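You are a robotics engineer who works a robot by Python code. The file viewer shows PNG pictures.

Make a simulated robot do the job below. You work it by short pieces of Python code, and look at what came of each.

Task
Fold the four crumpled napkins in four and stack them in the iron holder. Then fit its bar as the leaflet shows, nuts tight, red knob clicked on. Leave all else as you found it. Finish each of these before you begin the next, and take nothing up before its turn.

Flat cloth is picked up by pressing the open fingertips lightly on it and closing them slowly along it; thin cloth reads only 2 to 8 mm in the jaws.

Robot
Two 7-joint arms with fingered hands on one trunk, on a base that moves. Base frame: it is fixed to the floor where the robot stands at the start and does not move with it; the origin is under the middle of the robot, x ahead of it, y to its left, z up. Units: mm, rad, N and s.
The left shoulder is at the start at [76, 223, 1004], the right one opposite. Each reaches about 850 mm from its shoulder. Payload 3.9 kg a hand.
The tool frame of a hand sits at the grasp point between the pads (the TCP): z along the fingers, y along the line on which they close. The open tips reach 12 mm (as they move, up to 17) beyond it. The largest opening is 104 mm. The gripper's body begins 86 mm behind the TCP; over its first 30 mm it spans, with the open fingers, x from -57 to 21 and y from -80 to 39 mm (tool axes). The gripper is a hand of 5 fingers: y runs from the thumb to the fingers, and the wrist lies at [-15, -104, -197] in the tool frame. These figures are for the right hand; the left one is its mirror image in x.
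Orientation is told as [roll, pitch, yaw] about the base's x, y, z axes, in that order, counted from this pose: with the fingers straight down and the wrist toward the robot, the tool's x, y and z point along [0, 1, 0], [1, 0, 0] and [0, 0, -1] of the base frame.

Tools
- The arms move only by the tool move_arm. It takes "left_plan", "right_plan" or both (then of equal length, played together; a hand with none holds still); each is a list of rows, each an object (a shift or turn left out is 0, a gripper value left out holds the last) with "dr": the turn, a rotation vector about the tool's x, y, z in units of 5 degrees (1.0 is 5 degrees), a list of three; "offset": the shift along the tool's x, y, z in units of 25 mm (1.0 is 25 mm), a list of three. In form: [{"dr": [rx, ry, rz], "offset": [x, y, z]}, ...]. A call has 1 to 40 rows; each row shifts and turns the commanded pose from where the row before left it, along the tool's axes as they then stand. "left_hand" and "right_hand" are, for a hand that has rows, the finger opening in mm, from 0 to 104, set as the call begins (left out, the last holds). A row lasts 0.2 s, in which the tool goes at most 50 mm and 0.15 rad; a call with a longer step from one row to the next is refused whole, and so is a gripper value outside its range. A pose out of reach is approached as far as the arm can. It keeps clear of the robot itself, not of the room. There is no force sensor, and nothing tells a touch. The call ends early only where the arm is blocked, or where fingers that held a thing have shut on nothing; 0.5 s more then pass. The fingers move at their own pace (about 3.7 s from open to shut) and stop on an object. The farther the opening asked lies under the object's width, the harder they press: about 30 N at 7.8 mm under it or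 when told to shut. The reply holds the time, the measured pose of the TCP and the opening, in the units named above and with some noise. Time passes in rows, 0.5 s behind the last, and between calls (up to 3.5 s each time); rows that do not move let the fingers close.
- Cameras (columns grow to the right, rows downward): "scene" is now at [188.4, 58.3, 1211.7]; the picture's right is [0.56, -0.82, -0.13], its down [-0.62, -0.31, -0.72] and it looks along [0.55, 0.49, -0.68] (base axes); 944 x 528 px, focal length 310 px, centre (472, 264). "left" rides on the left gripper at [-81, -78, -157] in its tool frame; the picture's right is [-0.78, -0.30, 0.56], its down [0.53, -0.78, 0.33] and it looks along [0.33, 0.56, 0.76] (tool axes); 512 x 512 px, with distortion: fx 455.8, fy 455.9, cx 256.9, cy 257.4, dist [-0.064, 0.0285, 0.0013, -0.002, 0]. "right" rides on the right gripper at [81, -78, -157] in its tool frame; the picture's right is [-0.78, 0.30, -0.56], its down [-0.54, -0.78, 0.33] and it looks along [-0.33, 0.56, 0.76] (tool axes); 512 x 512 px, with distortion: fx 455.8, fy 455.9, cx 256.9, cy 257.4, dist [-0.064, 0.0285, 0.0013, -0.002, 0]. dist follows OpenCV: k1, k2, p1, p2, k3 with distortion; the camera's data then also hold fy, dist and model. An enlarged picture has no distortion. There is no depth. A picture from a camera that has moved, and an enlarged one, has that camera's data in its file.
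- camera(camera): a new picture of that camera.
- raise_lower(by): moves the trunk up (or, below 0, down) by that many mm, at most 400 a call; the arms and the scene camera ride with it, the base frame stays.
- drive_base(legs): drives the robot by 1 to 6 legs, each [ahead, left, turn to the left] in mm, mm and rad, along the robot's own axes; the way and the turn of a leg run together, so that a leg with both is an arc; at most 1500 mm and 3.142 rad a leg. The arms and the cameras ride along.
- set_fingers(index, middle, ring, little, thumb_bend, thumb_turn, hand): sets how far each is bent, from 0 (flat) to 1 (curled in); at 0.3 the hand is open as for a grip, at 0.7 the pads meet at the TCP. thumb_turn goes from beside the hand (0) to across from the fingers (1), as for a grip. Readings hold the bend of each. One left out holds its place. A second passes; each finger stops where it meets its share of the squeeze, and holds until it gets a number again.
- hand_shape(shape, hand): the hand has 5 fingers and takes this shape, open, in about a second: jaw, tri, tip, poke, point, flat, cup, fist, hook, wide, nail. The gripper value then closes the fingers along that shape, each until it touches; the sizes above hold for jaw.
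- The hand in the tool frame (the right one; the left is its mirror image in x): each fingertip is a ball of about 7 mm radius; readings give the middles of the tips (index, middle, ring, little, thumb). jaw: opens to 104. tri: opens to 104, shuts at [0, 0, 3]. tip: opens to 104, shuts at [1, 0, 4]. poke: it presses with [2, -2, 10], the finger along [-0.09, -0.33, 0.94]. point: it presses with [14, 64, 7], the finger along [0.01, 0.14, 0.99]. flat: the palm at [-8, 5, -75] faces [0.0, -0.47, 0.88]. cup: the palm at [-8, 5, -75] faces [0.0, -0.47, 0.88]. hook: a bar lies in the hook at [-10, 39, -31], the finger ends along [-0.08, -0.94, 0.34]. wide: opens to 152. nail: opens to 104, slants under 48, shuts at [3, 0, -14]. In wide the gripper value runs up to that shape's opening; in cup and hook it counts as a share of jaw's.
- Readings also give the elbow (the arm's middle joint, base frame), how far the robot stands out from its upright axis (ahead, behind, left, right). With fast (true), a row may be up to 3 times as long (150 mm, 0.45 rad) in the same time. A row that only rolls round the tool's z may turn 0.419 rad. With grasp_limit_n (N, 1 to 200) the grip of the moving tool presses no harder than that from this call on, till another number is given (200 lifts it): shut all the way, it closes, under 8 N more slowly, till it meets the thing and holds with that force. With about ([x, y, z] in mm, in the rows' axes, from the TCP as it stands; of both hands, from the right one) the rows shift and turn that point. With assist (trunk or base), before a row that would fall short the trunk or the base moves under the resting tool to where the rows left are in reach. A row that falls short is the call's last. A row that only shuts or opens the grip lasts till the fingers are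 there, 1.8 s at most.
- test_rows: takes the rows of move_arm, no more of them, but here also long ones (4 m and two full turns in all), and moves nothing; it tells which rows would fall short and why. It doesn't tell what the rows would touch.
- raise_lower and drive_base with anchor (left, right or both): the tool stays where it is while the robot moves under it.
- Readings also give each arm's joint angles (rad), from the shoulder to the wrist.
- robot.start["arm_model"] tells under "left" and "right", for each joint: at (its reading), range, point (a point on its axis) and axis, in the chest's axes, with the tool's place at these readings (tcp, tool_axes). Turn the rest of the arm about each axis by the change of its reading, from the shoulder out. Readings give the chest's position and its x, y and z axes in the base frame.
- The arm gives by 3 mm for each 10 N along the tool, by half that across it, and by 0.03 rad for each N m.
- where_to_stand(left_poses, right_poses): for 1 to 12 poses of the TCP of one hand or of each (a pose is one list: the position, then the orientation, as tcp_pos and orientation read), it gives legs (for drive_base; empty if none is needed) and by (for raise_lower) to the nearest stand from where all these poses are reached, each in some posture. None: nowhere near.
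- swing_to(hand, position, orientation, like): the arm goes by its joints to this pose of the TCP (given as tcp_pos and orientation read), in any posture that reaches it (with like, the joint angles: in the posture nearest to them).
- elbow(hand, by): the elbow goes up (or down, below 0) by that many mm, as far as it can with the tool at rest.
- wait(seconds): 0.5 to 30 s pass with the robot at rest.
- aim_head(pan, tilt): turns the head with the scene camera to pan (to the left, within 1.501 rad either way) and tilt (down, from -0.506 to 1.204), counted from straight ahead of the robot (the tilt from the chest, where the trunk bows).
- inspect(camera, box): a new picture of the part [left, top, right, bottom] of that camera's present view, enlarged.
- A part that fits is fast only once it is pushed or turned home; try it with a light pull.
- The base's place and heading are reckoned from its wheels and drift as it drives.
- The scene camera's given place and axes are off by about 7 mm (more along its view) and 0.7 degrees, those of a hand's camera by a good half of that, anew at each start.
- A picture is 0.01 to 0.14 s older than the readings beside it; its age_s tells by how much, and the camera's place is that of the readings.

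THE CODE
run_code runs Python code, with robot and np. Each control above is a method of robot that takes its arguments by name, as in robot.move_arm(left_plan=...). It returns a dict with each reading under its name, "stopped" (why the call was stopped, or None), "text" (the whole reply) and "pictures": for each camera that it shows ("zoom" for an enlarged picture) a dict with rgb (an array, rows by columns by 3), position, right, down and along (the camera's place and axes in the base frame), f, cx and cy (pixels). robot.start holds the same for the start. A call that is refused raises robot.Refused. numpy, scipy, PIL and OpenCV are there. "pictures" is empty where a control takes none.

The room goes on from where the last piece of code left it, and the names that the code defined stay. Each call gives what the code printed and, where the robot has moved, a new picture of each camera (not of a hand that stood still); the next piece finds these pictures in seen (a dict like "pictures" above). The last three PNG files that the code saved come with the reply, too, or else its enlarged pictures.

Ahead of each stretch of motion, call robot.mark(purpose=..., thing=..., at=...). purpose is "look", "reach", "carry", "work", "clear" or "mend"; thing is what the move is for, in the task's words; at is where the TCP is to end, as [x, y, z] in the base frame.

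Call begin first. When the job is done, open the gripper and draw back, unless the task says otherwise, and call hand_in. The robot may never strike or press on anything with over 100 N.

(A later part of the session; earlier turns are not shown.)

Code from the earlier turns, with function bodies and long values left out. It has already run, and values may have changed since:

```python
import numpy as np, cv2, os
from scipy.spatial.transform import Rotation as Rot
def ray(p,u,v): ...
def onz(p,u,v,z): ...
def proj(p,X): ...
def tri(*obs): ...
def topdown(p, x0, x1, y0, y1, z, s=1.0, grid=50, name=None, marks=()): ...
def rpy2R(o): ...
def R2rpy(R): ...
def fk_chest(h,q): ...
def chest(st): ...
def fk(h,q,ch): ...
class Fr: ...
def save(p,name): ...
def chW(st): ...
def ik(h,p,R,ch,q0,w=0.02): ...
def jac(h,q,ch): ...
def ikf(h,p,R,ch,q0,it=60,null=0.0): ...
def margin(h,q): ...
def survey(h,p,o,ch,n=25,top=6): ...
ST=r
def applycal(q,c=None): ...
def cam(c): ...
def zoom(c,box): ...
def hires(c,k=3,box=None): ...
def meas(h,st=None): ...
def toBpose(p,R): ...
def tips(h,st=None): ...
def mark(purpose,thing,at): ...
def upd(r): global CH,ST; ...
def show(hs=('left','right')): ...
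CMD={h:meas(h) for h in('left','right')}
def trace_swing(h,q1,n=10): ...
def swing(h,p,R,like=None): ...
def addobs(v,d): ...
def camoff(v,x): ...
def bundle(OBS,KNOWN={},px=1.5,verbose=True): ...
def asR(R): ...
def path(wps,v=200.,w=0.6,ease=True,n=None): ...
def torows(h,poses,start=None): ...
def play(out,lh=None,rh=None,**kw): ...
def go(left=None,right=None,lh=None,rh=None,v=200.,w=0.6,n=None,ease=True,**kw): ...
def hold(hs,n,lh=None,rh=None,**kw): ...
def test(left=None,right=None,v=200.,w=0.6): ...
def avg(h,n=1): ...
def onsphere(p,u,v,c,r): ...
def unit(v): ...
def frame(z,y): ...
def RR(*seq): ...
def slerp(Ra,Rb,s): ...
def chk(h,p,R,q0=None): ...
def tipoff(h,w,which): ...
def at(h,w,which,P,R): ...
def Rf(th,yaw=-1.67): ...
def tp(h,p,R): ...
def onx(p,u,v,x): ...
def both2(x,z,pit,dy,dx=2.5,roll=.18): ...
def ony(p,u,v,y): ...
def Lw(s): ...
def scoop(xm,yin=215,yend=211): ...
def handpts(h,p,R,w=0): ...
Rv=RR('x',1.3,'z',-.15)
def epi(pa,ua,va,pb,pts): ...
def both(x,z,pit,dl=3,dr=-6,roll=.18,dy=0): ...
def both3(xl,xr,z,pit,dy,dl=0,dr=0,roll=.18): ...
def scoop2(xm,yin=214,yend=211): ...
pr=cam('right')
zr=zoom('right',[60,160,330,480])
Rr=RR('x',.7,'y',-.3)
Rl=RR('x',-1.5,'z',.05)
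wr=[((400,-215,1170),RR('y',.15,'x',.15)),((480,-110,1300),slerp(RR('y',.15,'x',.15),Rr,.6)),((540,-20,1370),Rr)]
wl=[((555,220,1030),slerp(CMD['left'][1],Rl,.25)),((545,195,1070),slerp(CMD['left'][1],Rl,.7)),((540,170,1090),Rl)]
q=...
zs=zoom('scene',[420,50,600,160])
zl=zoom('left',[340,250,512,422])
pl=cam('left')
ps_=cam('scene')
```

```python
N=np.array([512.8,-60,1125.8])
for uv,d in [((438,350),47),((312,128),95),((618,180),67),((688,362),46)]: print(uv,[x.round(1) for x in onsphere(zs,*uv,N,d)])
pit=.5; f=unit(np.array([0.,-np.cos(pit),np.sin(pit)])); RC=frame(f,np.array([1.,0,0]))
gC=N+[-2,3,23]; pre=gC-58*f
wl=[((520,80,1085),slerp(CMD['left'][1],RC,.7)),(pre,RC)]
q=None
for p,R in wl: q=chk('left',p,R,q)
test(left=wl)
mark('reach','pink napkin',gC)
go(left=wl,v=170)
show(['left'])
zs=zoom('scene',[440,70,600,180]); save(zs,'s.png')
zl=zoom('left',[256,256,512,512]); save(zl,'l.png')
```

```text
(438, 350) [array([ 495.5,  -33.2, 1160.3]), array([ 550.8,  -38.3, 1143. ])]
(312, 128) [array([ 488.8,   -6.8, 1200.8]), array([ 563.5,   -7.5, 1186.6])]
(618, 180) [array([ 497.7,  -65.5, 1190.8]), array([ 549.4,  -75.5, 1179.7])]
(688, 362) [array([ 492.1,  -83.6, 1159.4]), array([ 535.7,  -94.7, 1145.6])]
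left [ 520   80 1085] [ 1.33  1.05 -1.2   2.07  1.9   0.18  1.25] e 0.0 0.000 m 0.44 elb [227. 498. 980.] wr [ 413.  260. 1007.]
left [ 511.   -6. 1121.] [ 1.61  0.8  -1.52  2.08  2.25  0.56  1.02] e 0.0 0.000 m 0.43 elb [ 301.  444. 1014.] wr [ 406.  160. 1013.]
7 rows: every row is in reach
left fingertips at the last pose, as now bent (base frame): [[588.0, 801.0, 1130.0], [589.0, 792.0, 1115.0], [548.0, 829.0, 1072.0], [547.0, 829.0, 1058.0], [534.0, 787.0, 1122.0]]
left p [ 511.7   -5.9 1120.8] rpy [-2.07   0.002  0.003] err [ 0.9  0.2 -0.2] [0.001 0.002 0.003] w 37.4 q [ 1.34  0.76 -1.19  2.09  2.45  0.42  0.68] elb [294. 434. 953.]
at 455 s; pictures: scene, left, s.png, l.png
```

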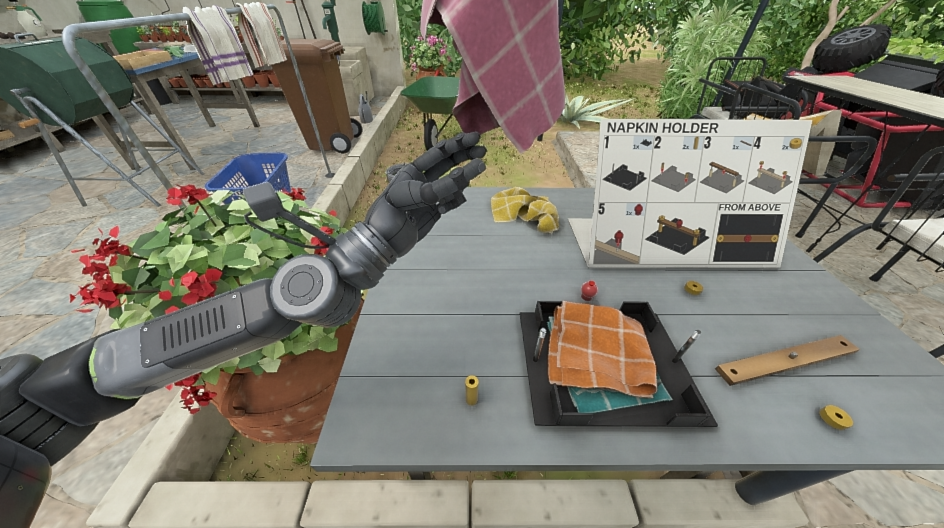

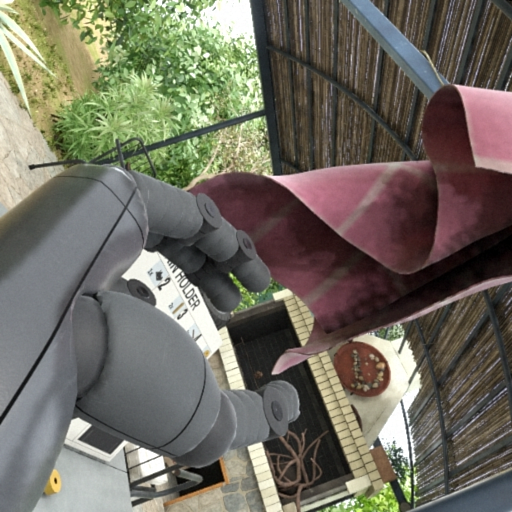

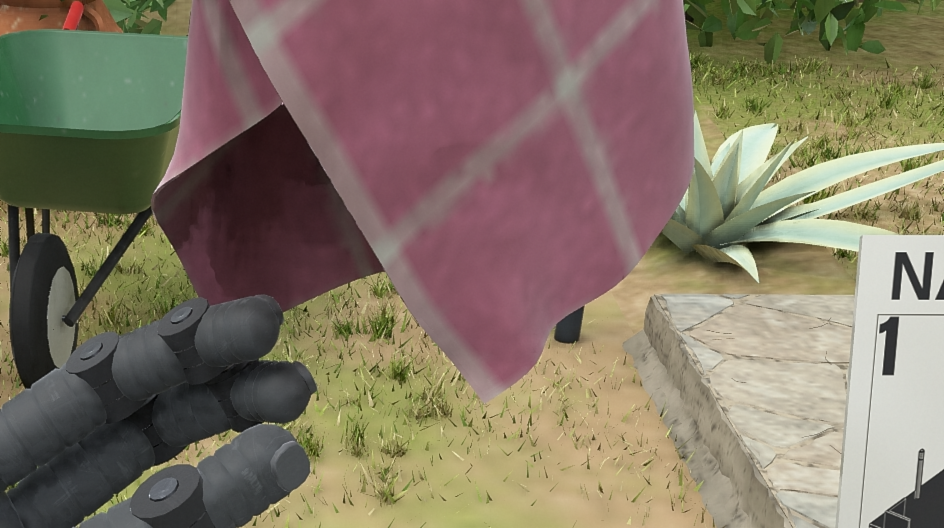

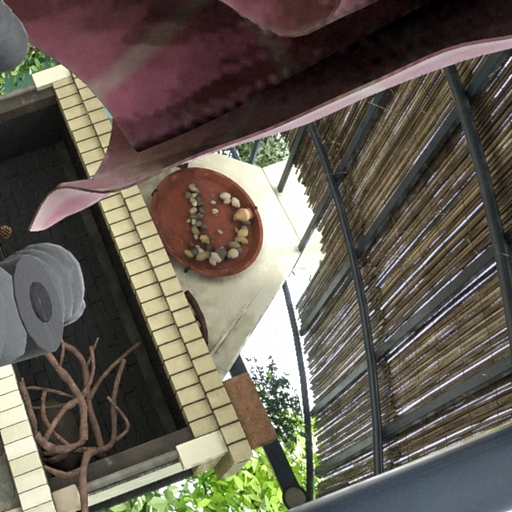

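```python
N,e=tri((zs,487,403),(zl,30,231)); print(N.round(1),e)
E=[]
for uv in [(435,338),(380,258),(320,162),(255,52)]:
    X,e,m=epi(zs,*uv,zl,[(30,231),(110,188),(200,153),(300,118),(430,62),(511,40)]); E.append(X); print(X.round(1),e,m)
for uv in [(535,365),(556,322),(640,262)]:
    print(epi(zs,*uv,zl,[(30,231),(50,190),(85,180),(105,160),(112,130),(70,75),(50,55)]))
```

```text
[ 512.9  -59.9 1123.7] [0.9, 0.9]
[ 510.9  -46.6 1138. ] 0.1 (78, 205)
[ 507.6  -33.  1156. ] 0.0 (150, 172)
[ 503.   -19.4 1175.6] 0.1 (240, 139)
[ 498.7   -6.  1196. ] 0.2 (346, 98)
(array([ 521.107,  -71.502, 1128.42 ]), 0.0, (38, 215))
(array([ 528.751,  -76.487, 1135.441]), 0.0, (54, 189))
(array([ 535.556,  -95.213, 1146.561]), 0.1, (83, 180))
at 455 s; pictures: none, as the robot has not moved
```

```python
f=unit(np.array([.17,-.86,.48])); RC=frame(f,unit(np.array([.97,.2,-.05])))
gC=np.array([516.5,-57.5,1144.])
go(left=[(gC,RC)],v=100)
zl=zoom('left',[180,220,436,476]); save(zl,'l0.png')
hold(['left'],1,lh=0,grasp_limit_n=12)
if ST['left_width']>4: hold(['left'],1)
show(['left'])
zs=zoom('scene',[450,80,590,180]); save(zs,'s.png')
zl=zoom('left',[180,220,436,476]); save(zl,'l.png')
```

```text
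left p [ 517.4  -57.4 1143.4] rpy [-2.068  0.035  0.176] err [ 0.9  0.1 -0.6] [0.004 0.    0.   ] w 0.0 q [ 1.52  0.56 -1.34  2.1   2.71  0.82  0.43] elb [342. 383. 987.]
at 460 s; pictures: scene, left, l0.png, s.png, l.png
```

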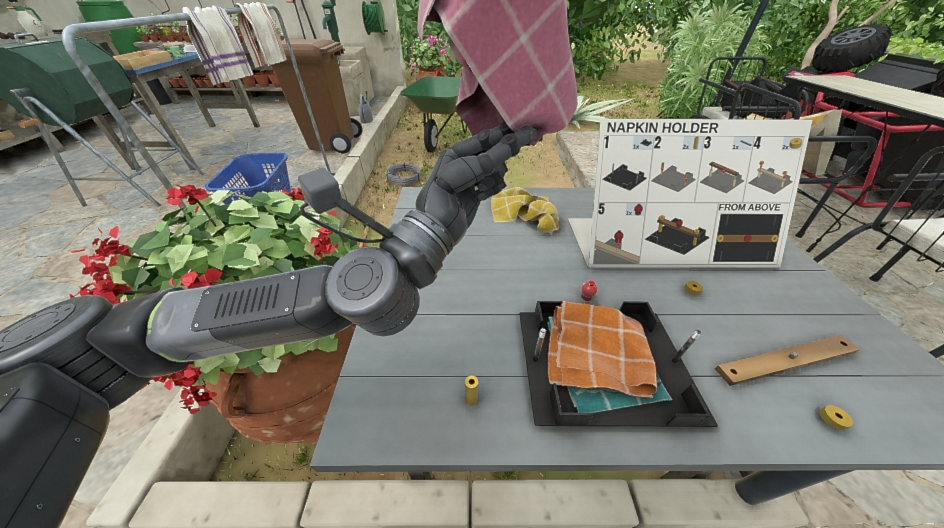

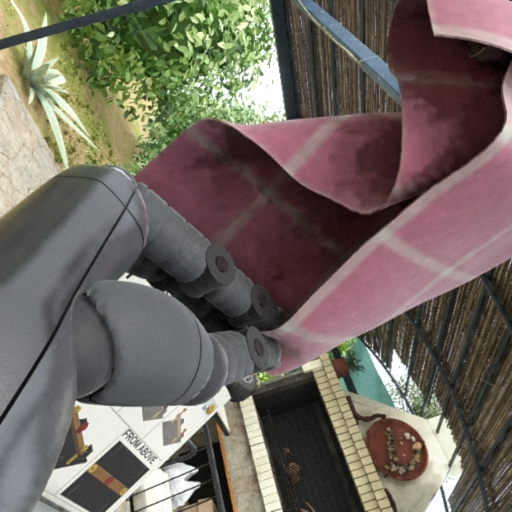

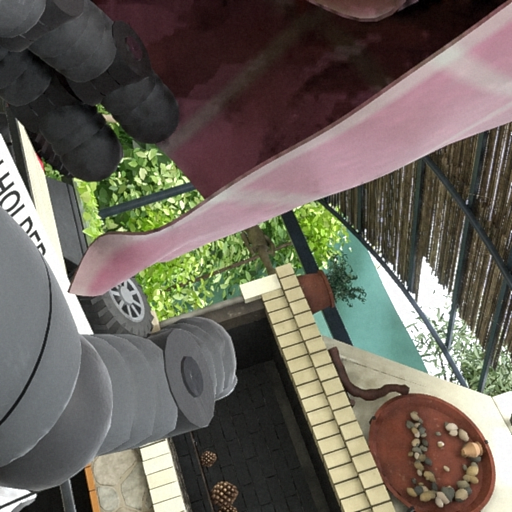

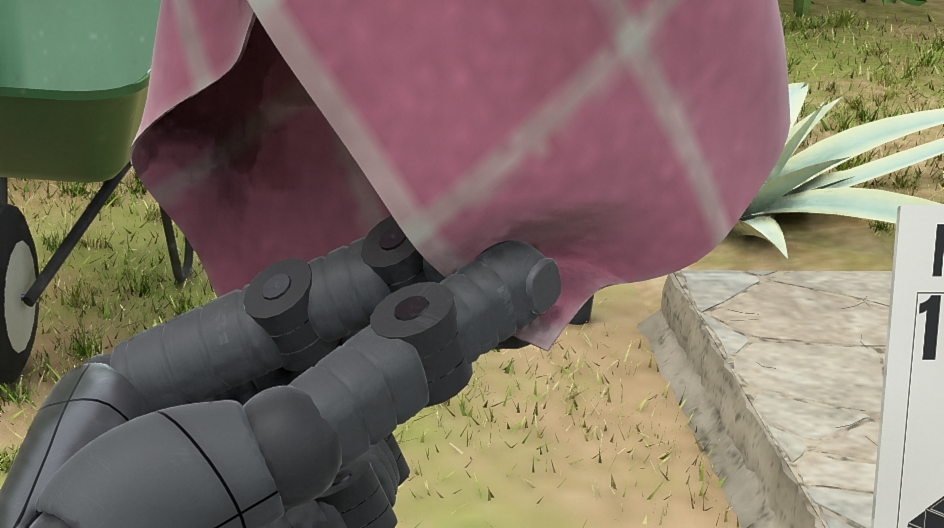

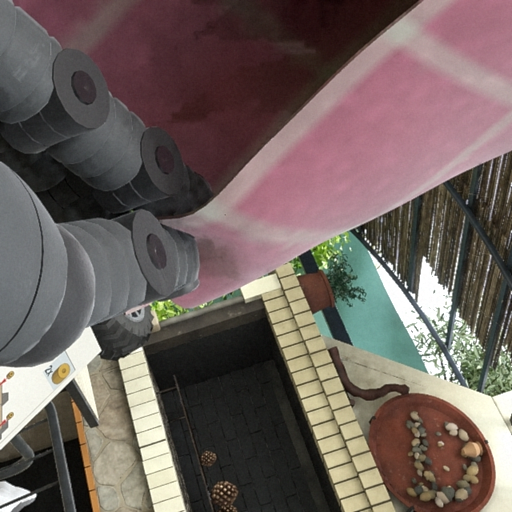

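```python
Rl=RR('x',-.45,'y',-.3); Rr0=CMD['right'][1]; Rr1=RR('x',1.15,'y',-.1)
wl=[((530,10,1180),slerp(RC,Rl,.3)),((555,60,1235),slerp(RC,Rl,.75)),((560,70,1255),Rl)]
wr=[((550,-130,1335),slerp(Rr0,Rr1,.2)),((560,-150,1215),slerp(Rr0,Rr1,.6)),((555,-70,1090),Rr1)]
test(left=wl,right=wr)
mark('mend','pink napkin',(560,70,1255))
go(left=wl,right=wr,v=190)
zs=zoom('scene',[340,0,640,290]); save(zs,'s0.png')
hold(['right'],1,rh=40)
go(right=[((545,-110,1095),None),((520,-150,1040),Rv)],v=130)
upd(robot.wait(seconds=2))
show()
zs=zoom('scene',[340,0,580,310]); save(zs,'s.png')
```

```text
15 rows: left hand would fall short: row 9, 10 (row 9: joint 1, 5 at its end (1 is at the shoulder); short by 11.0 mm and 0.105 rad; another posture of the arm reaches the last pose; with assist the robot looks for a place from which the rows are in reach)
left fingertips at the last pose, as now bent (base frame): [[600.0, 869.0, 1255.0], [600.0, 886.0, 1248.0], [568.0, 924.0, 1297.0], [565.0, 938.0, 1297.0], [593.0, 876.0, 1249.0]]
right fingertips at the last pose, as now bent (base frame): [[617.0, 747.0, 1097.0], [621.0, 741.0, 1082.0], [625.0, 671.0, 1095.0], [626.0, 661.0, 1085.0], [608.0, 741.0, 1088.0]]
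left p [ 547.5   44.2 1213.1] rpy [-1.19  -0.19   0.143] err [-12.5 -25.8 -41.9] [-0.723  0.053 -0.043] w 0.0 q [ 2.96  0.62 -2.49  1.88  2.85  0.02  0.76] elb [ 172.  403. 1296.]
right p [ 524.8 -236.3 1234.7] rpy [ 1.077 -0.147 -0.186] err [  4.8 -86.3 194.7] [-0.244 -0.107 -0.052] w 40.3 q [ 2.27  1.21 -1.38  1.72  1.9  -0.92  1.15] elb [ 174. -522. 1116.]
at 469 s; pictures: scene, right, left, s0.png, s.png
```

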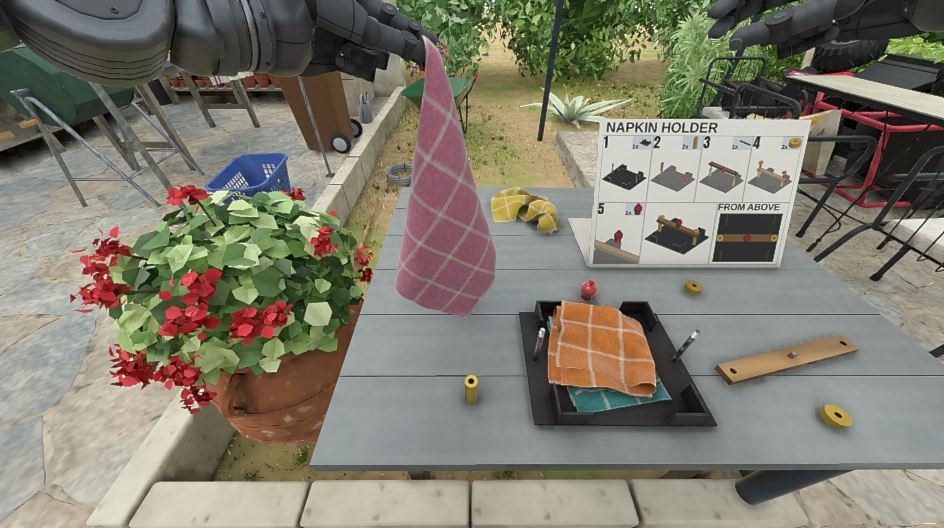

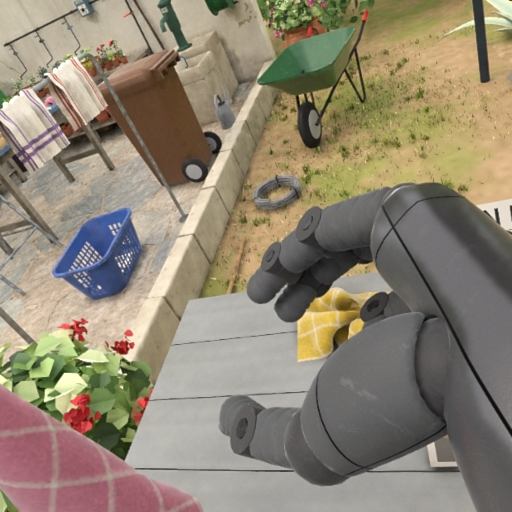

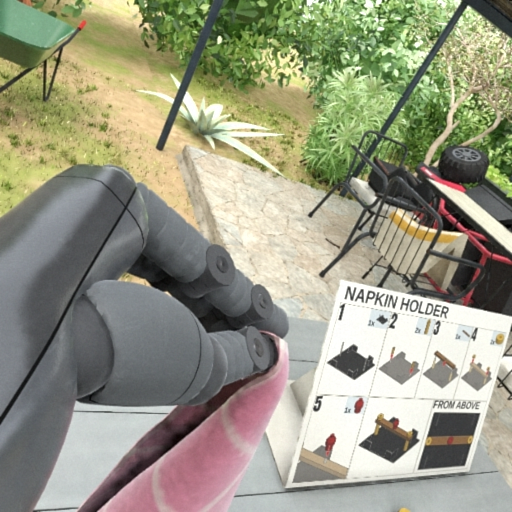

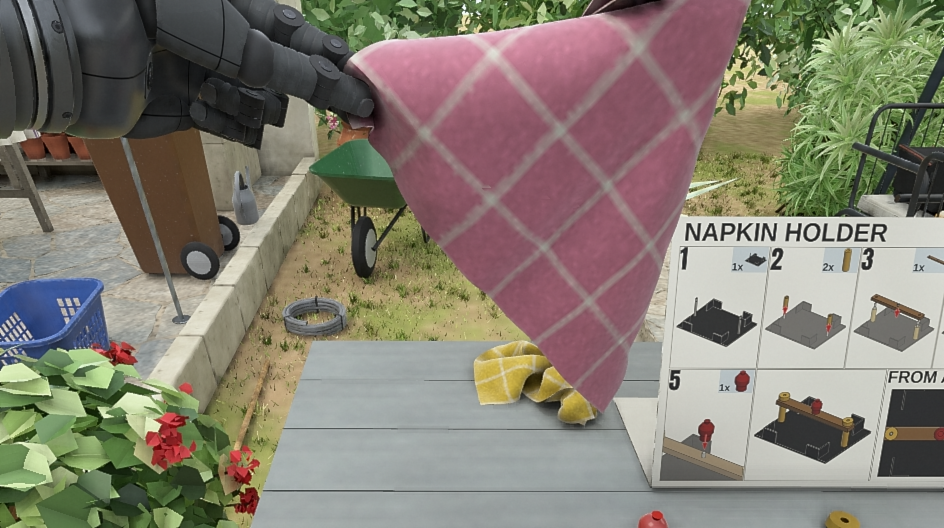

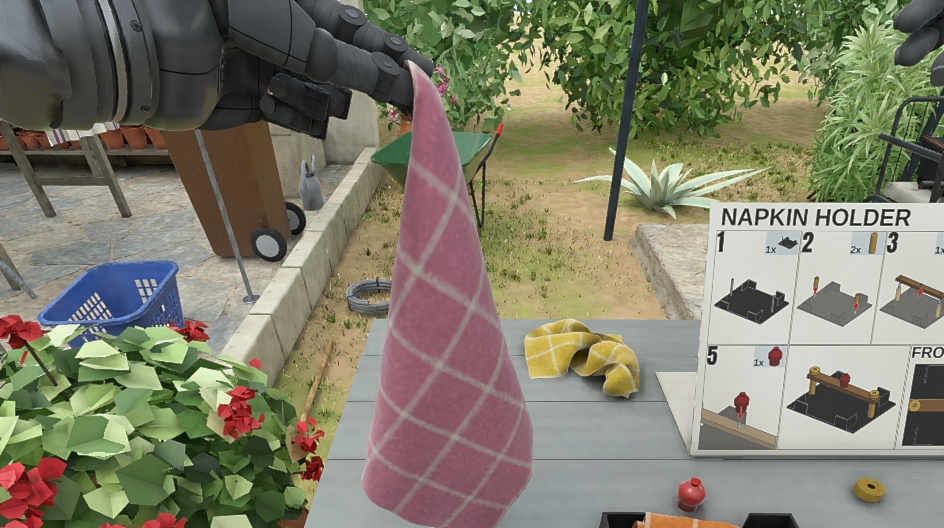

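```python
for h in ('left','right'): CMD[h]=meas(h)
class Short(Exception): pass
def play(out,lh=None,rh=None,check=True,**kw):
    N=len(next(iter(out.values())))
    for i in range(0,N,40):
        a={h+'_plan':torows(h,out[h][i:i+40]) for h in out}
        moving=any(np.abs(r['offset']).max()>1e-6 or np.abs(r['dr']).max()>1e-6 for v in a.values() for r in v)
        if check and moving:
            t=robot.test_rows(**a)['text']
            if 'every row is in reach' not in t: raise Short(t[:700])
        a.update(kw)
        if i==0:
            if lh is not None: a['left_hand']=float(lh)
            if rh is not None: a['right_hand']=float(rh)
        r=upd(robot.move_arm(**a))
        for h in out: CMD[h]=out[h][i:i+40][-1]
        bad=[h for h in out if np.linalg.norm(meas(h)[0]-CMD[h][0])>14 or Rot.from_matrix(meas(h)[1].T@CMD[h][1]).magnitude()>.12]
        if r.get('stopped') or bad or 'short' in r['text'][:400]:
            for h in out: CMD[h]=meas(h)
            raise Short(r['text'][:700])
    return r
Rl=RR('x',-.5,'y',-.3)
qn=chk('left',(555,65,1250),Rl,[2.0,.6,-.95,1.6,1.35,-1.35,1.15])
trace_swing('left',qn)
```

```text
left [ 555   65 1250] [ 2.2   0.57 -1.1   1.53  1.37 -1.4   1.14] e 0.0 0.000 m 0.61 elb [ 312.  382. 1180.] wr [ 406.  173. 1378.]
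  0.0 [ 546.   42. 1215.] wr [ 407.  212. 1253.] elb [ 172.  399. 1297.]
  0.1 [ 522.    4. 1206.] wr [ 409.  188. 1264.] elb [ 190.  396. 1290.]
  0.2 [ 501.  -21. 1198.] wr [ 409.  168. 1275.] elb [ 207.  394. 1282.]
  0.3 [ 485.  -36. 1192.] wr [ 407.  151. 1287.] elb [ 223.  391. 1273.]
  0.4 [ 478.  -42. 1190.] wr [ 405.  138. 1300.] elb [ 239.  389. 1263.]
  0.5 [ 478.  -41. 1193.] wr [ 403.  131. 1314.] elb [ 254.  387. 1252.]
  0.6 [ 485.  -34. 1200.] wr [ 401.  128. 1329.] elb [ 267.  386. 1239.]
  0.7 [ 498.  -20. 1211.] wr [ 400.  131. 1343.] elb [ 280.  384. 1226.]
  0.8 [ 515.    1. 1224.] wr [ 400.  140. 1356.] elb [ 292.  383. 1211.]
  0.9 [ 535.   29. 1238.] wr [ 402.  154. 1368.] elb [ 303.  383. 1196.]
  1.0 [ 555.   65. 1250.] wr [ 406.  173. 1378.] elb [ 312.  382. 1180.]
at 469 s; pictures: none, as the robot has not moved
```

```python
mark('mend','pink napkin',CMD['left'][0])
r=upd(robot.elbow(hand='left',by=-200)); print(r['text'][:300]); CMD['left']=meas('left'); show()
zl=cam('left'); zr=cam('right')
```

```text
time_s: 469.1
left_tcp_pos: [587.8, 850.2, 1213.1]
left_orientation: [-1.19, -0.19, 0.325]
left_width: 0.0
left_shape: tri
left_bend: [0.7, 0.71, 1.0, 1.0, 0.7, 1.0]
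left_fingertips: [[-8.9, 2.0, 4.0], [10.3, 2.5, 3.3], [24.7, -4.5, -65.0], [37.0, -4.7, -69.5], [0.1, -5.1, 3.8]]
left_joint angles: [
left p [ 547.5   44.2 1213.1] rpy [-1.19  -0.19   0.143] err [0. 0. 0.] [0. 0. 0.] w 0.0 q [ 2.96  0.62 -2.49  1.88  2.85  0.02  0.76] elb [ 172.  403. 1296.]
right p [ 524.8 -236.3 1234.7] rpy [ 1.077 -0.147 -0.186] err [0. 0. 0.] [0. 0. 0.] w 40.3 q [ 2.27  1.21 -1.38  1.72  1.9  -0.92  1.15] elb [ 174. -522. 1116.]
at 469 s; pictures: scene
```

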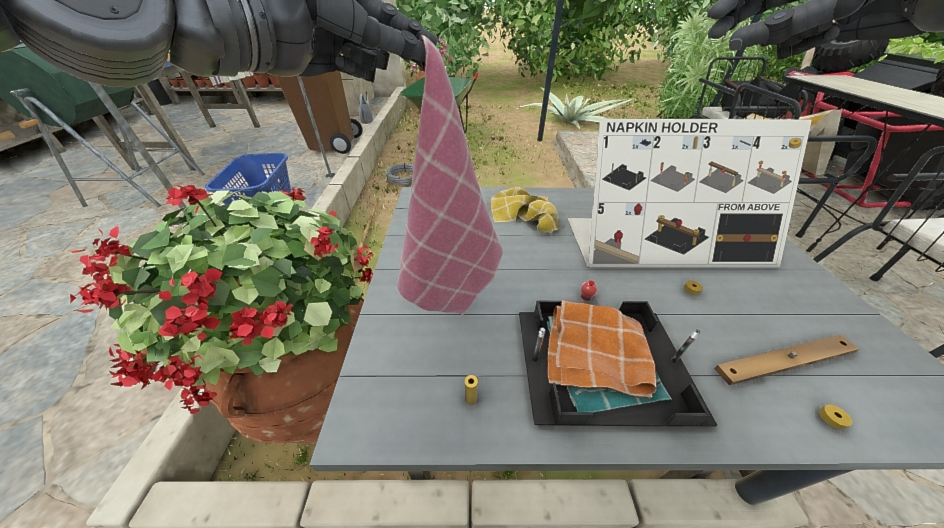

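```python
print(r['text'][-500:])
for p,R in [((540,70,1290),RR('z',-1.2,'x',-.45,'y',0)),((540,90,1300),RR('z',-1.0,'x',-.6,'y',0)),((560,100,1320),RR('x',-.6,'y',-.3))]:
    qn=chk('left',p,R,[2.1,.4,-.9,1.1,1.8,-1.5,0]); trace_swing('left',qn,5)
    test(left=[(p,R)])
```

```text
: [[9.0, 27.2, 4.0], [-7.8, 26.9, 4.4], [-25.5, -7.4, -55.9], [-37.1, -8.2, -61.6], [0.5, -27.3, 3.6]]
right_joint angles: [2.272, 1.208, -1.377, 1.724, 1.902, -0.925, 1.152]
right_elbow: [323.0, 226.0, 1116.0]
trunk travel left (down, up): [-169.0, 222.0]
robot x, y, heading: [57.3, 707.6, 0.182]
stands out: [590.0, 430.0, 480.0, 590.0]
chest position: [79.0, 711.6, 1051.1]
chest axes: [[0.9683, 0.1778, -0.1757], [-0.1804, 0.9836, 0.0009], [0.173, 0.0309, 0.9844]]
head pan, tilt: [0.002, 0.552]
left [ 540   70 1290] [ 2.15  0.34 -0.77  0.83  1.91 -1.61 -0.28] e 0.0 0.000 m 0.40 elb [ 342.  315. 1184.] wr [ 516.  248. 1423.]
  0.0 [ 546.   42. 1215.] wr [ 407.  212. 1253.] elb [ 172.  399. 1297.]
  0.2 [ 513.  -31. 1245.] wr [ 419.  159. 1315.] elb [ 212.  380. 1289.]
  0.4 [ 491.  -58. 1279.] wr [ 422.  132. 1373.] elb [ 250.  361. 1273.]
  0.6 [ 490.  -44. 1311.] wr [ 431.  141. 1421.] elb [ 285.  344. 1250.]
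  0.8 [ 511.    4. 1321.] wr [ 462.  185. 1443.] elb [ 316.  329. 1220.]
  1.0 [ 540.   70. 1290.] wr [ 516.  248. 1423.] elb [ 342.  315. 1184.]
13 rows: every row is in reach
left fingertips at the last pose, as now bent (base frame): [[569.0, 867.0, 1288.0], [586.0, 875.0, 1285.0], [589.0, 918.0, 1342.0], [599.0, 926.0, 1345.0], [573.0, 877.0, 1284.0]]
left [ 540   90 1300] [ 2.08  0.44 -0.7   1.01  1.86 -1.5  -0.02] e 0.0 0.000 m 0.51 elb [ 340.  349. 1158.] wr [ 496.  281. 1409.]
  0.0 [ 546.   42. 1215.] wr [ 407.  212. 1253.] elb [ 172.  399. 1297.]
  0.2 [ 506.  -33. 1240.] wr [ 416.  161. 1305.] elb [ 214.  386. 1283.]
  0.4 [ 480.  -59. 1272.] wr [ 418.  138. 1357.] elb [ 253.  374. 1262.]
  0.6 [ 479.  -42. 1305.] wr [ 426.  152. 1402.] elb [ 288.  363. 1234.]
  0.8 [ 503.   12. 1322.] wr [ 451.  204. 1424.] elb [ 317.  355. 1199.]
  1.0 [ 540.   90. 1300.] wr [ 496.  281. 1409.] elb [ 340.  349. 1158.]
11 rows: every row is in reach
left fingertips at the last pose, as now bent (base frame): [[567.0, 886.0, 1300.0], [582.0, 896.0, 1295.0], [580.0, 948.0, 1343.0], [589.0, 958.0, 1344.0], [569.0, 895.0, 1294.0]]
left [ 560  100 1320] [ 2.27  0.55 -1.02  1.29  1.47 -1.42  0.97] e 0.0 0.000 m 0.59 elb [ 304.  377. 1200.] wr [ 415.  224. 1437.]
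  0.0 [ 546.   42. 1215.] wr [ 407.  212. 1253.] elb [ 172.  399. 1297.]
  0.2 [ 508.  -19. 1225.] wr [ 410.  170. 1294.] elb [ 204.  392. 1285.]
  0.4 [ 490.  -38. 1243.] wr [ 406.  147. 1337.] elb [ 233.  387. 1270.]
  0.6 [ 498.  -23. 1271.] wr [ 402.  148. 1379.] elb [ 260.  382. 1250.]
  0.8 [ 525.   23. 1303.] wr [ 403.  174. 1415.] elb [ 283.  379. 1227.]
  1.0 [ 560.  100. 1320.] wr [ 415.  224. 1437.] elb [ 304.  377. 1200.]
6 rows: left hand would fall short: row 1 (row 1: joint 1, 5 at its end (1 is at the shoulder); short by 9.0 mm and 0.052 rad; another posture of the arm reaches the last pose; with assist the robot looks for a place from which the rows are in reach)
left fingertips at the last pose, as now bent (base frame): [[593.0, 898.0, 1322.0], [594.0, 914.0, 1312.0], [563.0, 961.0, 1356.0], [561.0, 973.0, 1354.0], [586.0, 905.0, 1315.0]]
at 471 s; pictures: scene
```

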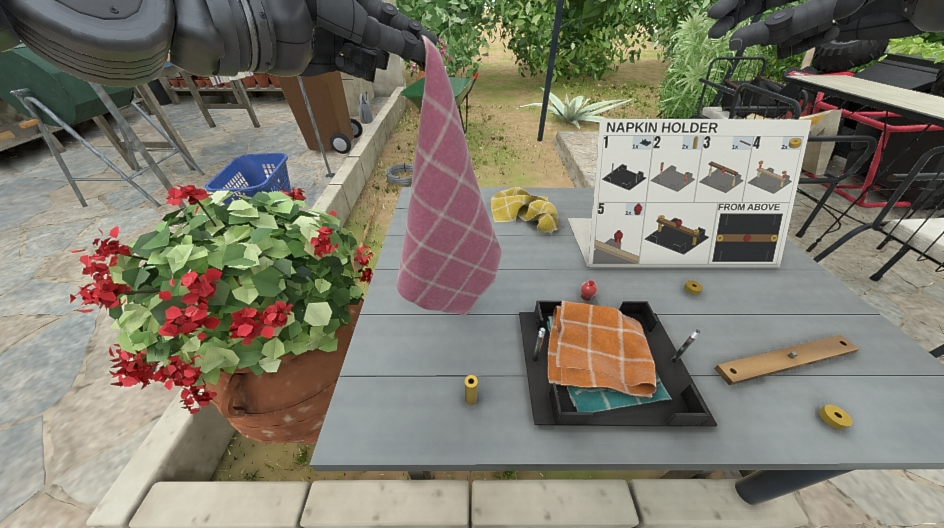

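```python
Rl=RR('z',-1.25,'x',-.5,'y',-.05)
mark('reach','pink napkin',(520,-20,1030))
go(left=[((535,70,1265),Rl)],right=[((505,-140,1050),Rv)],w=.5)
upd(robot.wait(seconds=2))
show()
zs=zoom('scene',[340,0,580,310]); save(zs,'s.png')
```

```text
left p [ 535.    69.8 1264.5] rpy [-0.117 -0.49  -1.226] err [-0.  -0.2 -0.5] [-0.    -0.001  0.008] w 0.0 q [ 2.31  0.56 -1.38  1.06  2.46 -1.26 -0.46] elb [ 303.  381. 1202.]
right p [ 504.1 -138.8 1050.6] rpy [ 1.306 -0.002 -0.145] err [-0.9  1.2  0.6] [ 0.006 -0.003  0.005] w 40.3 q [ 1.95  1.31 -1.64  2.18  1.31 -0.31  1.79] elb [ 162. -534. 1064.]
at 477 s; pictures: scene, right, left, s.png
```

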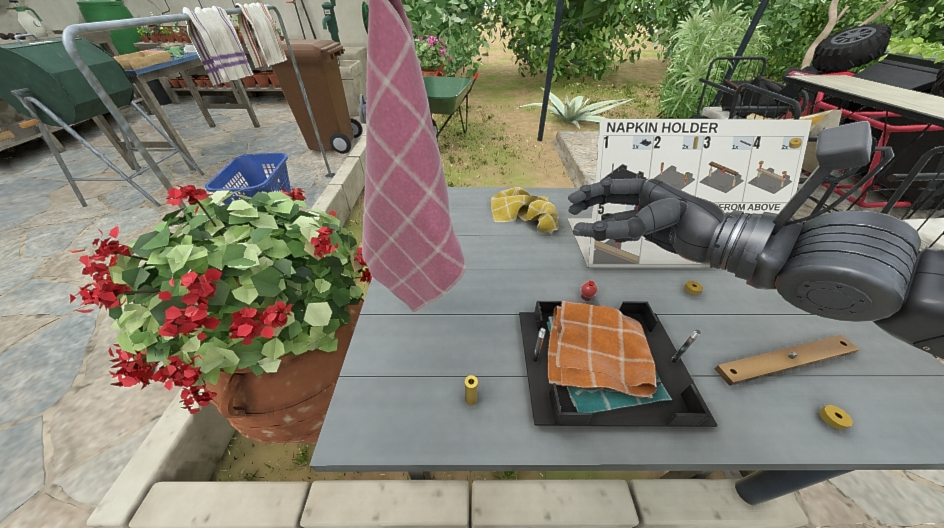

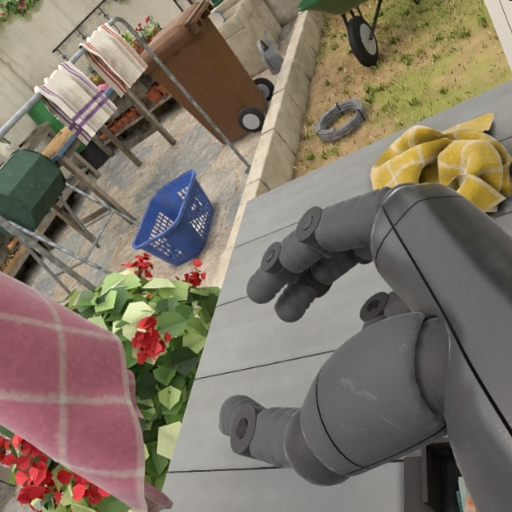

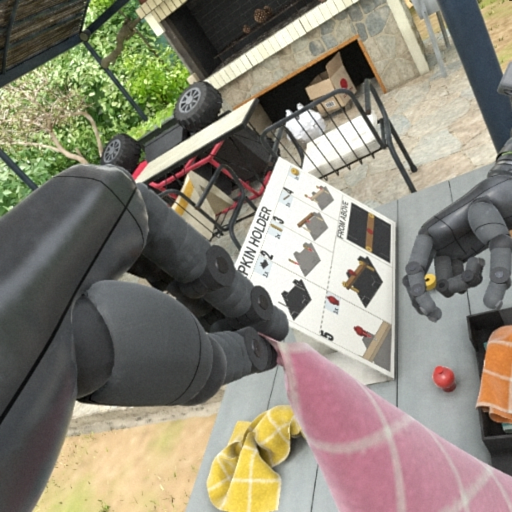

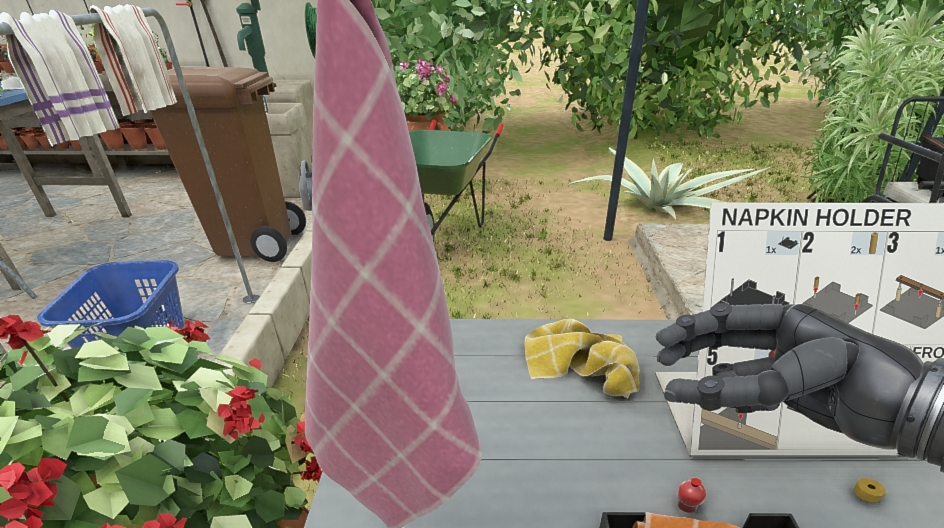

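```python
zr=zoom('right',[0,260,252,512]); save(zr,'r.png')
zs=zoom('scene',[350,150,510,320]); save(zs,'s.png')
zs1=zoom('scene',[350,0,510,150]); save(zs1,'s1.png')
```

```text
at 477 s; pictures: r.png, s.png, s1.png
```

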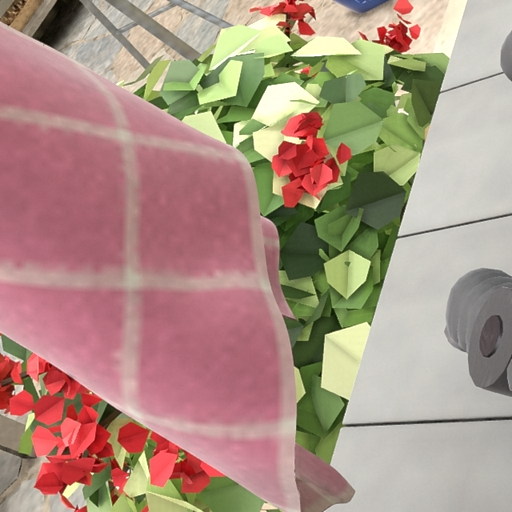

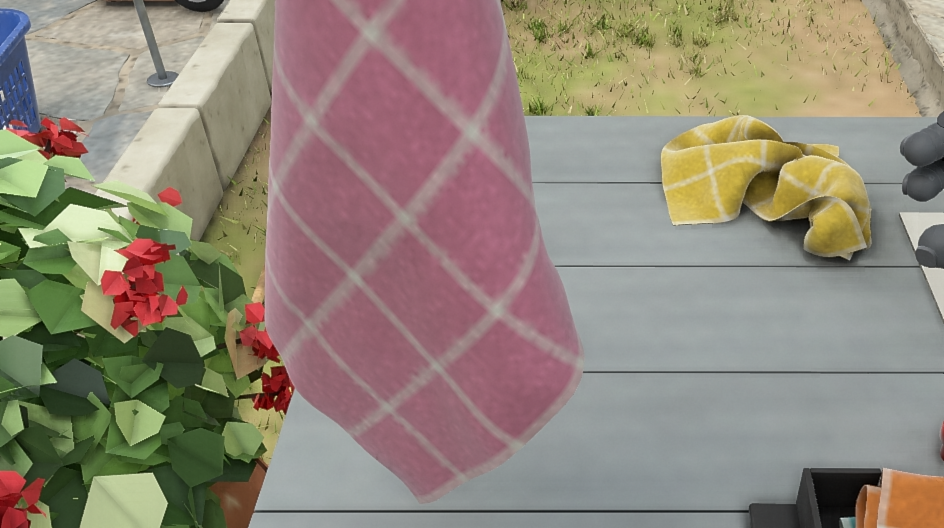

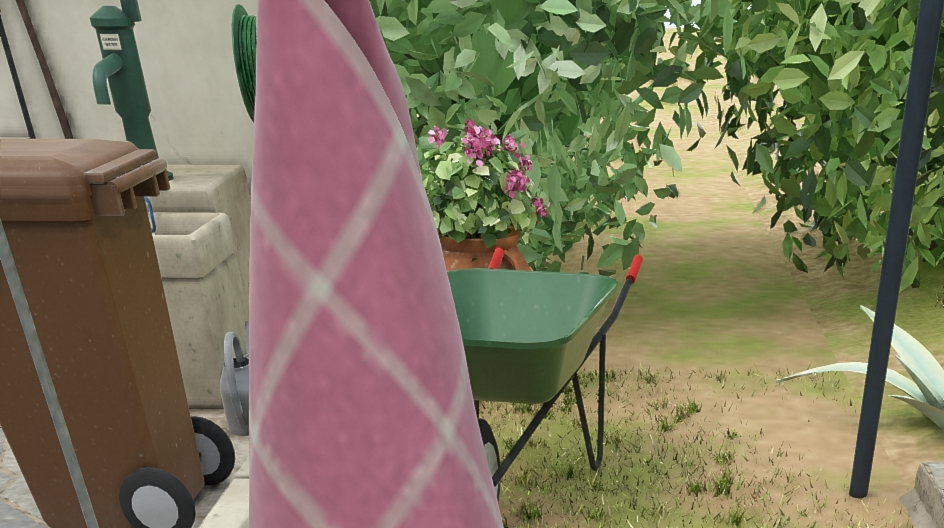

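```python
pr=cam('right'); pL=meas('left')[0]
A,e=tri((zs,425,502),(pr,172,505)); print('A',A.round(),e)
s3,e=tri((zs,580,365),(zr,295,430)); print('s3',s3.round(),e)
x3,e=tri((zs,497,312),(zr,133,410)); print('x3',x3.round(),e)
s4=[x.round() for x in onsphere(zr,270,283,s3,47)]; print(s4)
for c in s4: print([x.round() for x in onsphere(zr,245,160,c,47)])
print(pL.round())
for psi in [.6,.9,1.2,1.5]:
    chk('left',(520,90,1260),RR('z',psi,'x',-.6,'y',-.35),[2.2,.6,-1.1,1.6,1.3,-1.4,1.1+psi])
```

```text
A [488.  83. 882.] [0.5, 0.5]
s3 [480.   3. 982.] [0.7, 0.7]
x3 [ 472.   36. 1019.] [0.8, 0.8]
[array([ 513.,   -3., 1015.]), array([ 520.,   14., 1004.])]
[array([ 532.,  -25., 1052.]), array([ 553.,   15., 1031.])]
[array([ 543.,   -3., 1041.]), array([ 560.,   28., 1024.])]
[ 535.   70. 1264.]
left [ 520   90 1260] [ 2.41  0.6  -1.28  1.56  1.5  -1.6   1.74] e 0.0 0.000 m 0.41 elb [ 278.  390. 1224.] wr [ 366.  163. 1405.]
left [ 520   90 1260] [ 2.51  0.52 -1.4   1.43  1.61 -1.71  1.96] e 0.0 0.000 m 0.30 elb [ 270.  366. 1252.] wr [ 378.  142. 1425.]
left [ 520   90 1260] [ 2.59  0.43 -1.52  1.27  1.76 -1.8   2.14] e 0.0 0.000 m 0.20 elb [ 264.  338. 1275.] wr [ 398.  126. 1444.]
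left [ 520   90 1260] [ 2.63  0.33 -1.64  1.08  1.91 -1.9   2.3 ] e 0.0 0.000 m 0.11 elb [ 262.  308. 1290.] wr [ 423.  116. 1460.]
at 477 s; pictures: none, as the robot has not moved
```

```python
wl=[((540,65,1265),RR('z',-.4,'x',-.45,'y',-.25)),((548,50,1258),RR('z',.6,'x',-.5,'y',-.4)),((560,25,1245),RR('z',1.55,'x',-.55,'y',-.5))]
q=None
for p,R in wl: q=chk('left',p,R,q)
go(left=wl,w=.7)
upd(robot.wait(seconds=2))
show(['left'])
zs=zoom('scene',[380,0,600,310]); save(zs,'s.png')
zr=zoom('right',[0,230,282,512]); save(zr,'r.png')
```

```text
left [ 540   65 1265] [ 2.24  0.61 -1.12  1.46  1.6  -1.27  0.68] e 0.0 0.000 m 0.73 elb [ 303.  392. 1185.] wr [ 414.  200. 1392.]
left [ 548   50 1258] [ 2.42  0.45 -1.34  1.47  1.39 -1.6   1.75] e 0.0 0.000 m 0.41 elb [ 294.  344. 1240.] wr [ 385.  104. 1401.]
left [ 560   25 1245] [ 2.56  0.16 -1.6   1.01  1.75 -1.81  2.41] e 0.0 0.000 m 0.20 elb [ 285.  254. 1282.] wr [ 438.   39. 1432.]
left p [ 560.1   25.1 1244.1] rpy [-0.572  0.459  1.268] err [ 0.1  0.1 -0.9] [ 0.008  0.004 -0.   ] w 0.0 q [ 2.65  0.14 -1.78  1.01  1.91 -1.73  2.38] elb [ 266.  251. 1299.]
at 484 s; pictures: scene, left, s.png, r.png
```

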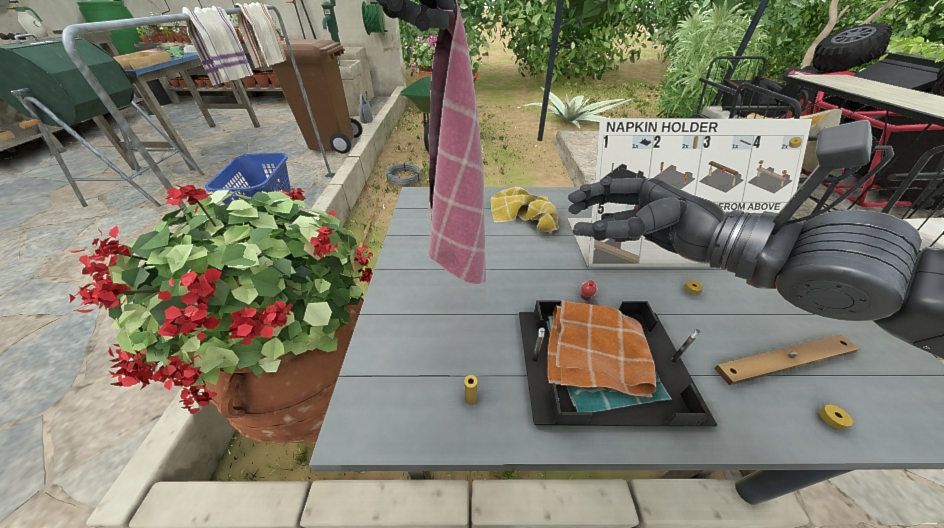

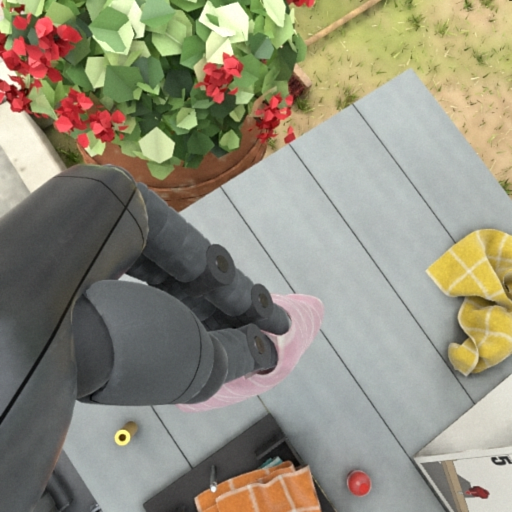

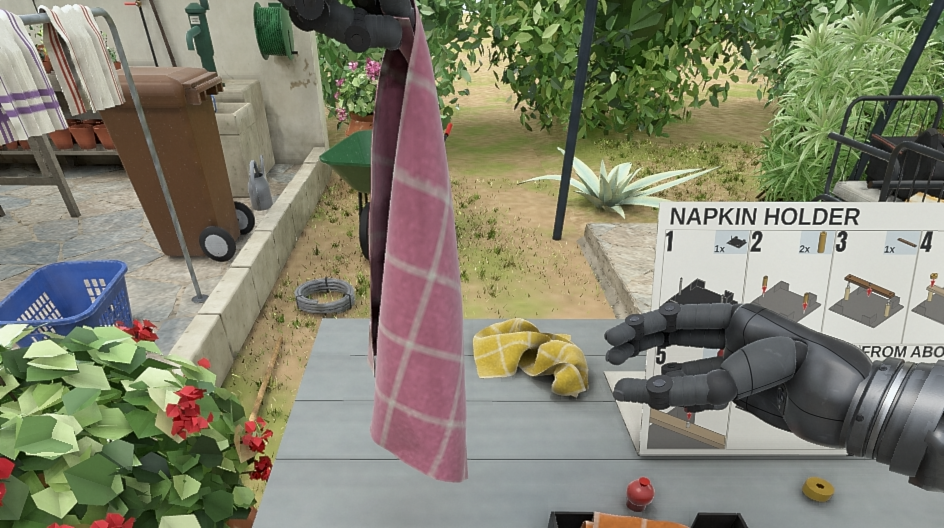

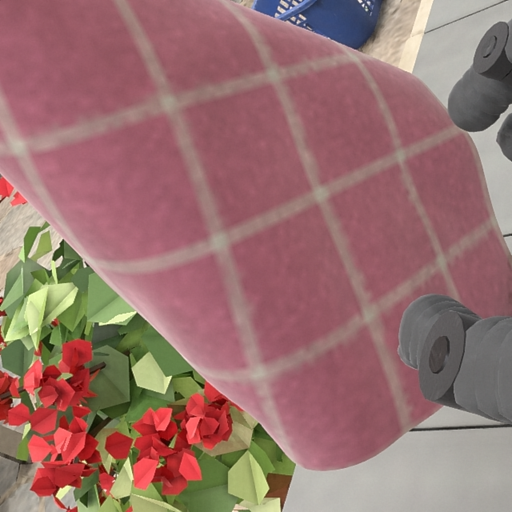

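```python
wl=[((545,50,1250),RR('z',.6,'x',-.35,'y',-.45)),((525,70,1248),RR('z',-.5,'x',-.15,'y',-.4)),((505,85,1240),RR('z',-1.55,'x',-.1,'y',-.12))]
q=None
for p,R in wl: q=chk('left',p,R,q)
go(left=wl,w=.65)
upd(robot.wait(seconds=2))
show(['left'])
zs=zoom('scene',[330,0,550,330]); save(zs,'s.png')
zr=zoom('right',[0,230,282,512]); save(zr,'r.png')
```

```text
left [ 545   50 1250] [ 2.48  0.41 -1.42  1.51  1.33 -1.65  1.76] e 0.0 0.000 m 0.36 elb [ 287.  331. 1255.] wr [ 372.   74. 1390.]
left [ 525   70 1248] [ 2.27  0.59 -1.14  1.6   1.43 -1.39  0.57] e 0.0 0.000 m 0.61 elb [ 301.  386. 1195.] wr [ 375.  162. 1386.]
left [ 505   85 1240] [ 2.24  0.38 -1.04  0.95  2.07 -1.76 -0.64] e 0.0 0.000 m 0.24 elb [ 329.  326. 1201.] wr [ 495.  209. 1426.]
left p [ 504.8   85.6 1239.1] rpy [ 0.115 -0.103 -1.562] err [-0.2  0.6 -0.9] [-0.001  0.003 -0.   ] w 0.0 q [ 2.32  0.41 -1.23  0.96  2.22 -1.69 -0.67] elb [ 315.  338. 1217.]
at 492 s; pictures: scene, left, s.png, r.png
```

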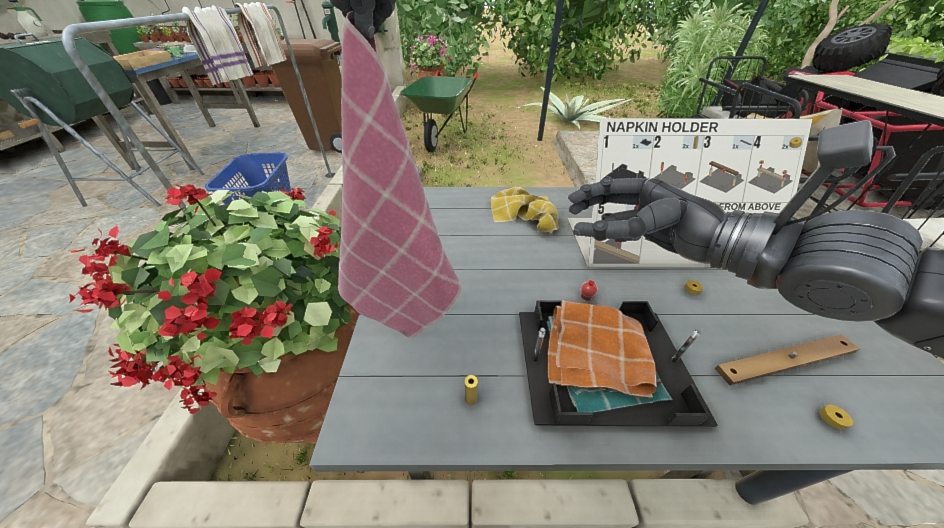

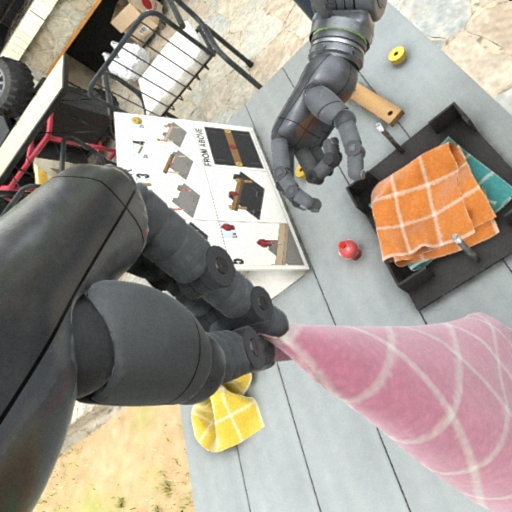

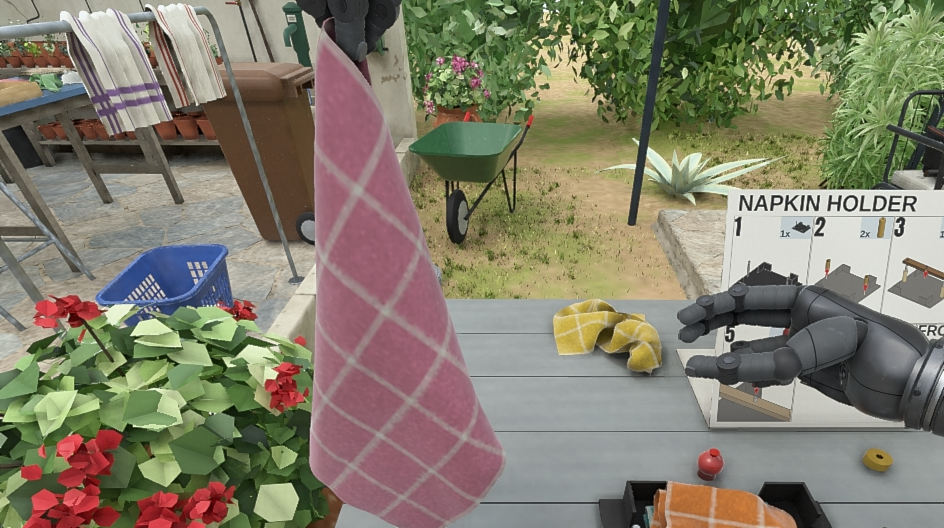

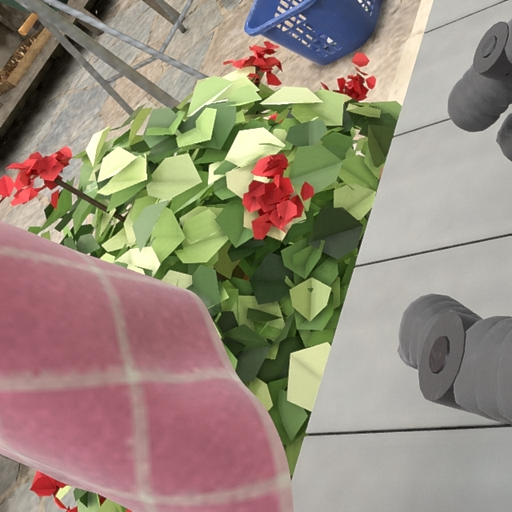

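```python
Rl=RR('z',-1.65,'y',-.85,'x',.35)
chk('left',(530,85,1245),Rl)
go(left=[((530,85,1245),Rl)],w=.55)
upd(robot.wait(seconds=2))
show(['left'])
zs=zoom('scene',[330,0,550,330]); save(zs,'s.png')
zr=zoom('right',[0,230,282,512]); save(zr,'r.png')
```

```text
left [ 530   85 1245] [ 2.38  0.45 -1.23  1.38  1.71 -1.58 -0.99] e 0.0 0.000 m 0.43 elb [ 301.  347. 1229.] wr [ 397.  131. 1419.]
left p [ 530.    85.4 1244.5] rpy [ 0.826  0.408 -1.627] err [ 0.   0.4 -0.5] [-0.001  0.003  0.002] w 0.0 q [ 2.45  0.47 -1.35  1.38  1.79 -1.51 -0.99] elb [ 287.  353. 1243.]
at 496 s; pictures: scene, left, s.png, r.png
```

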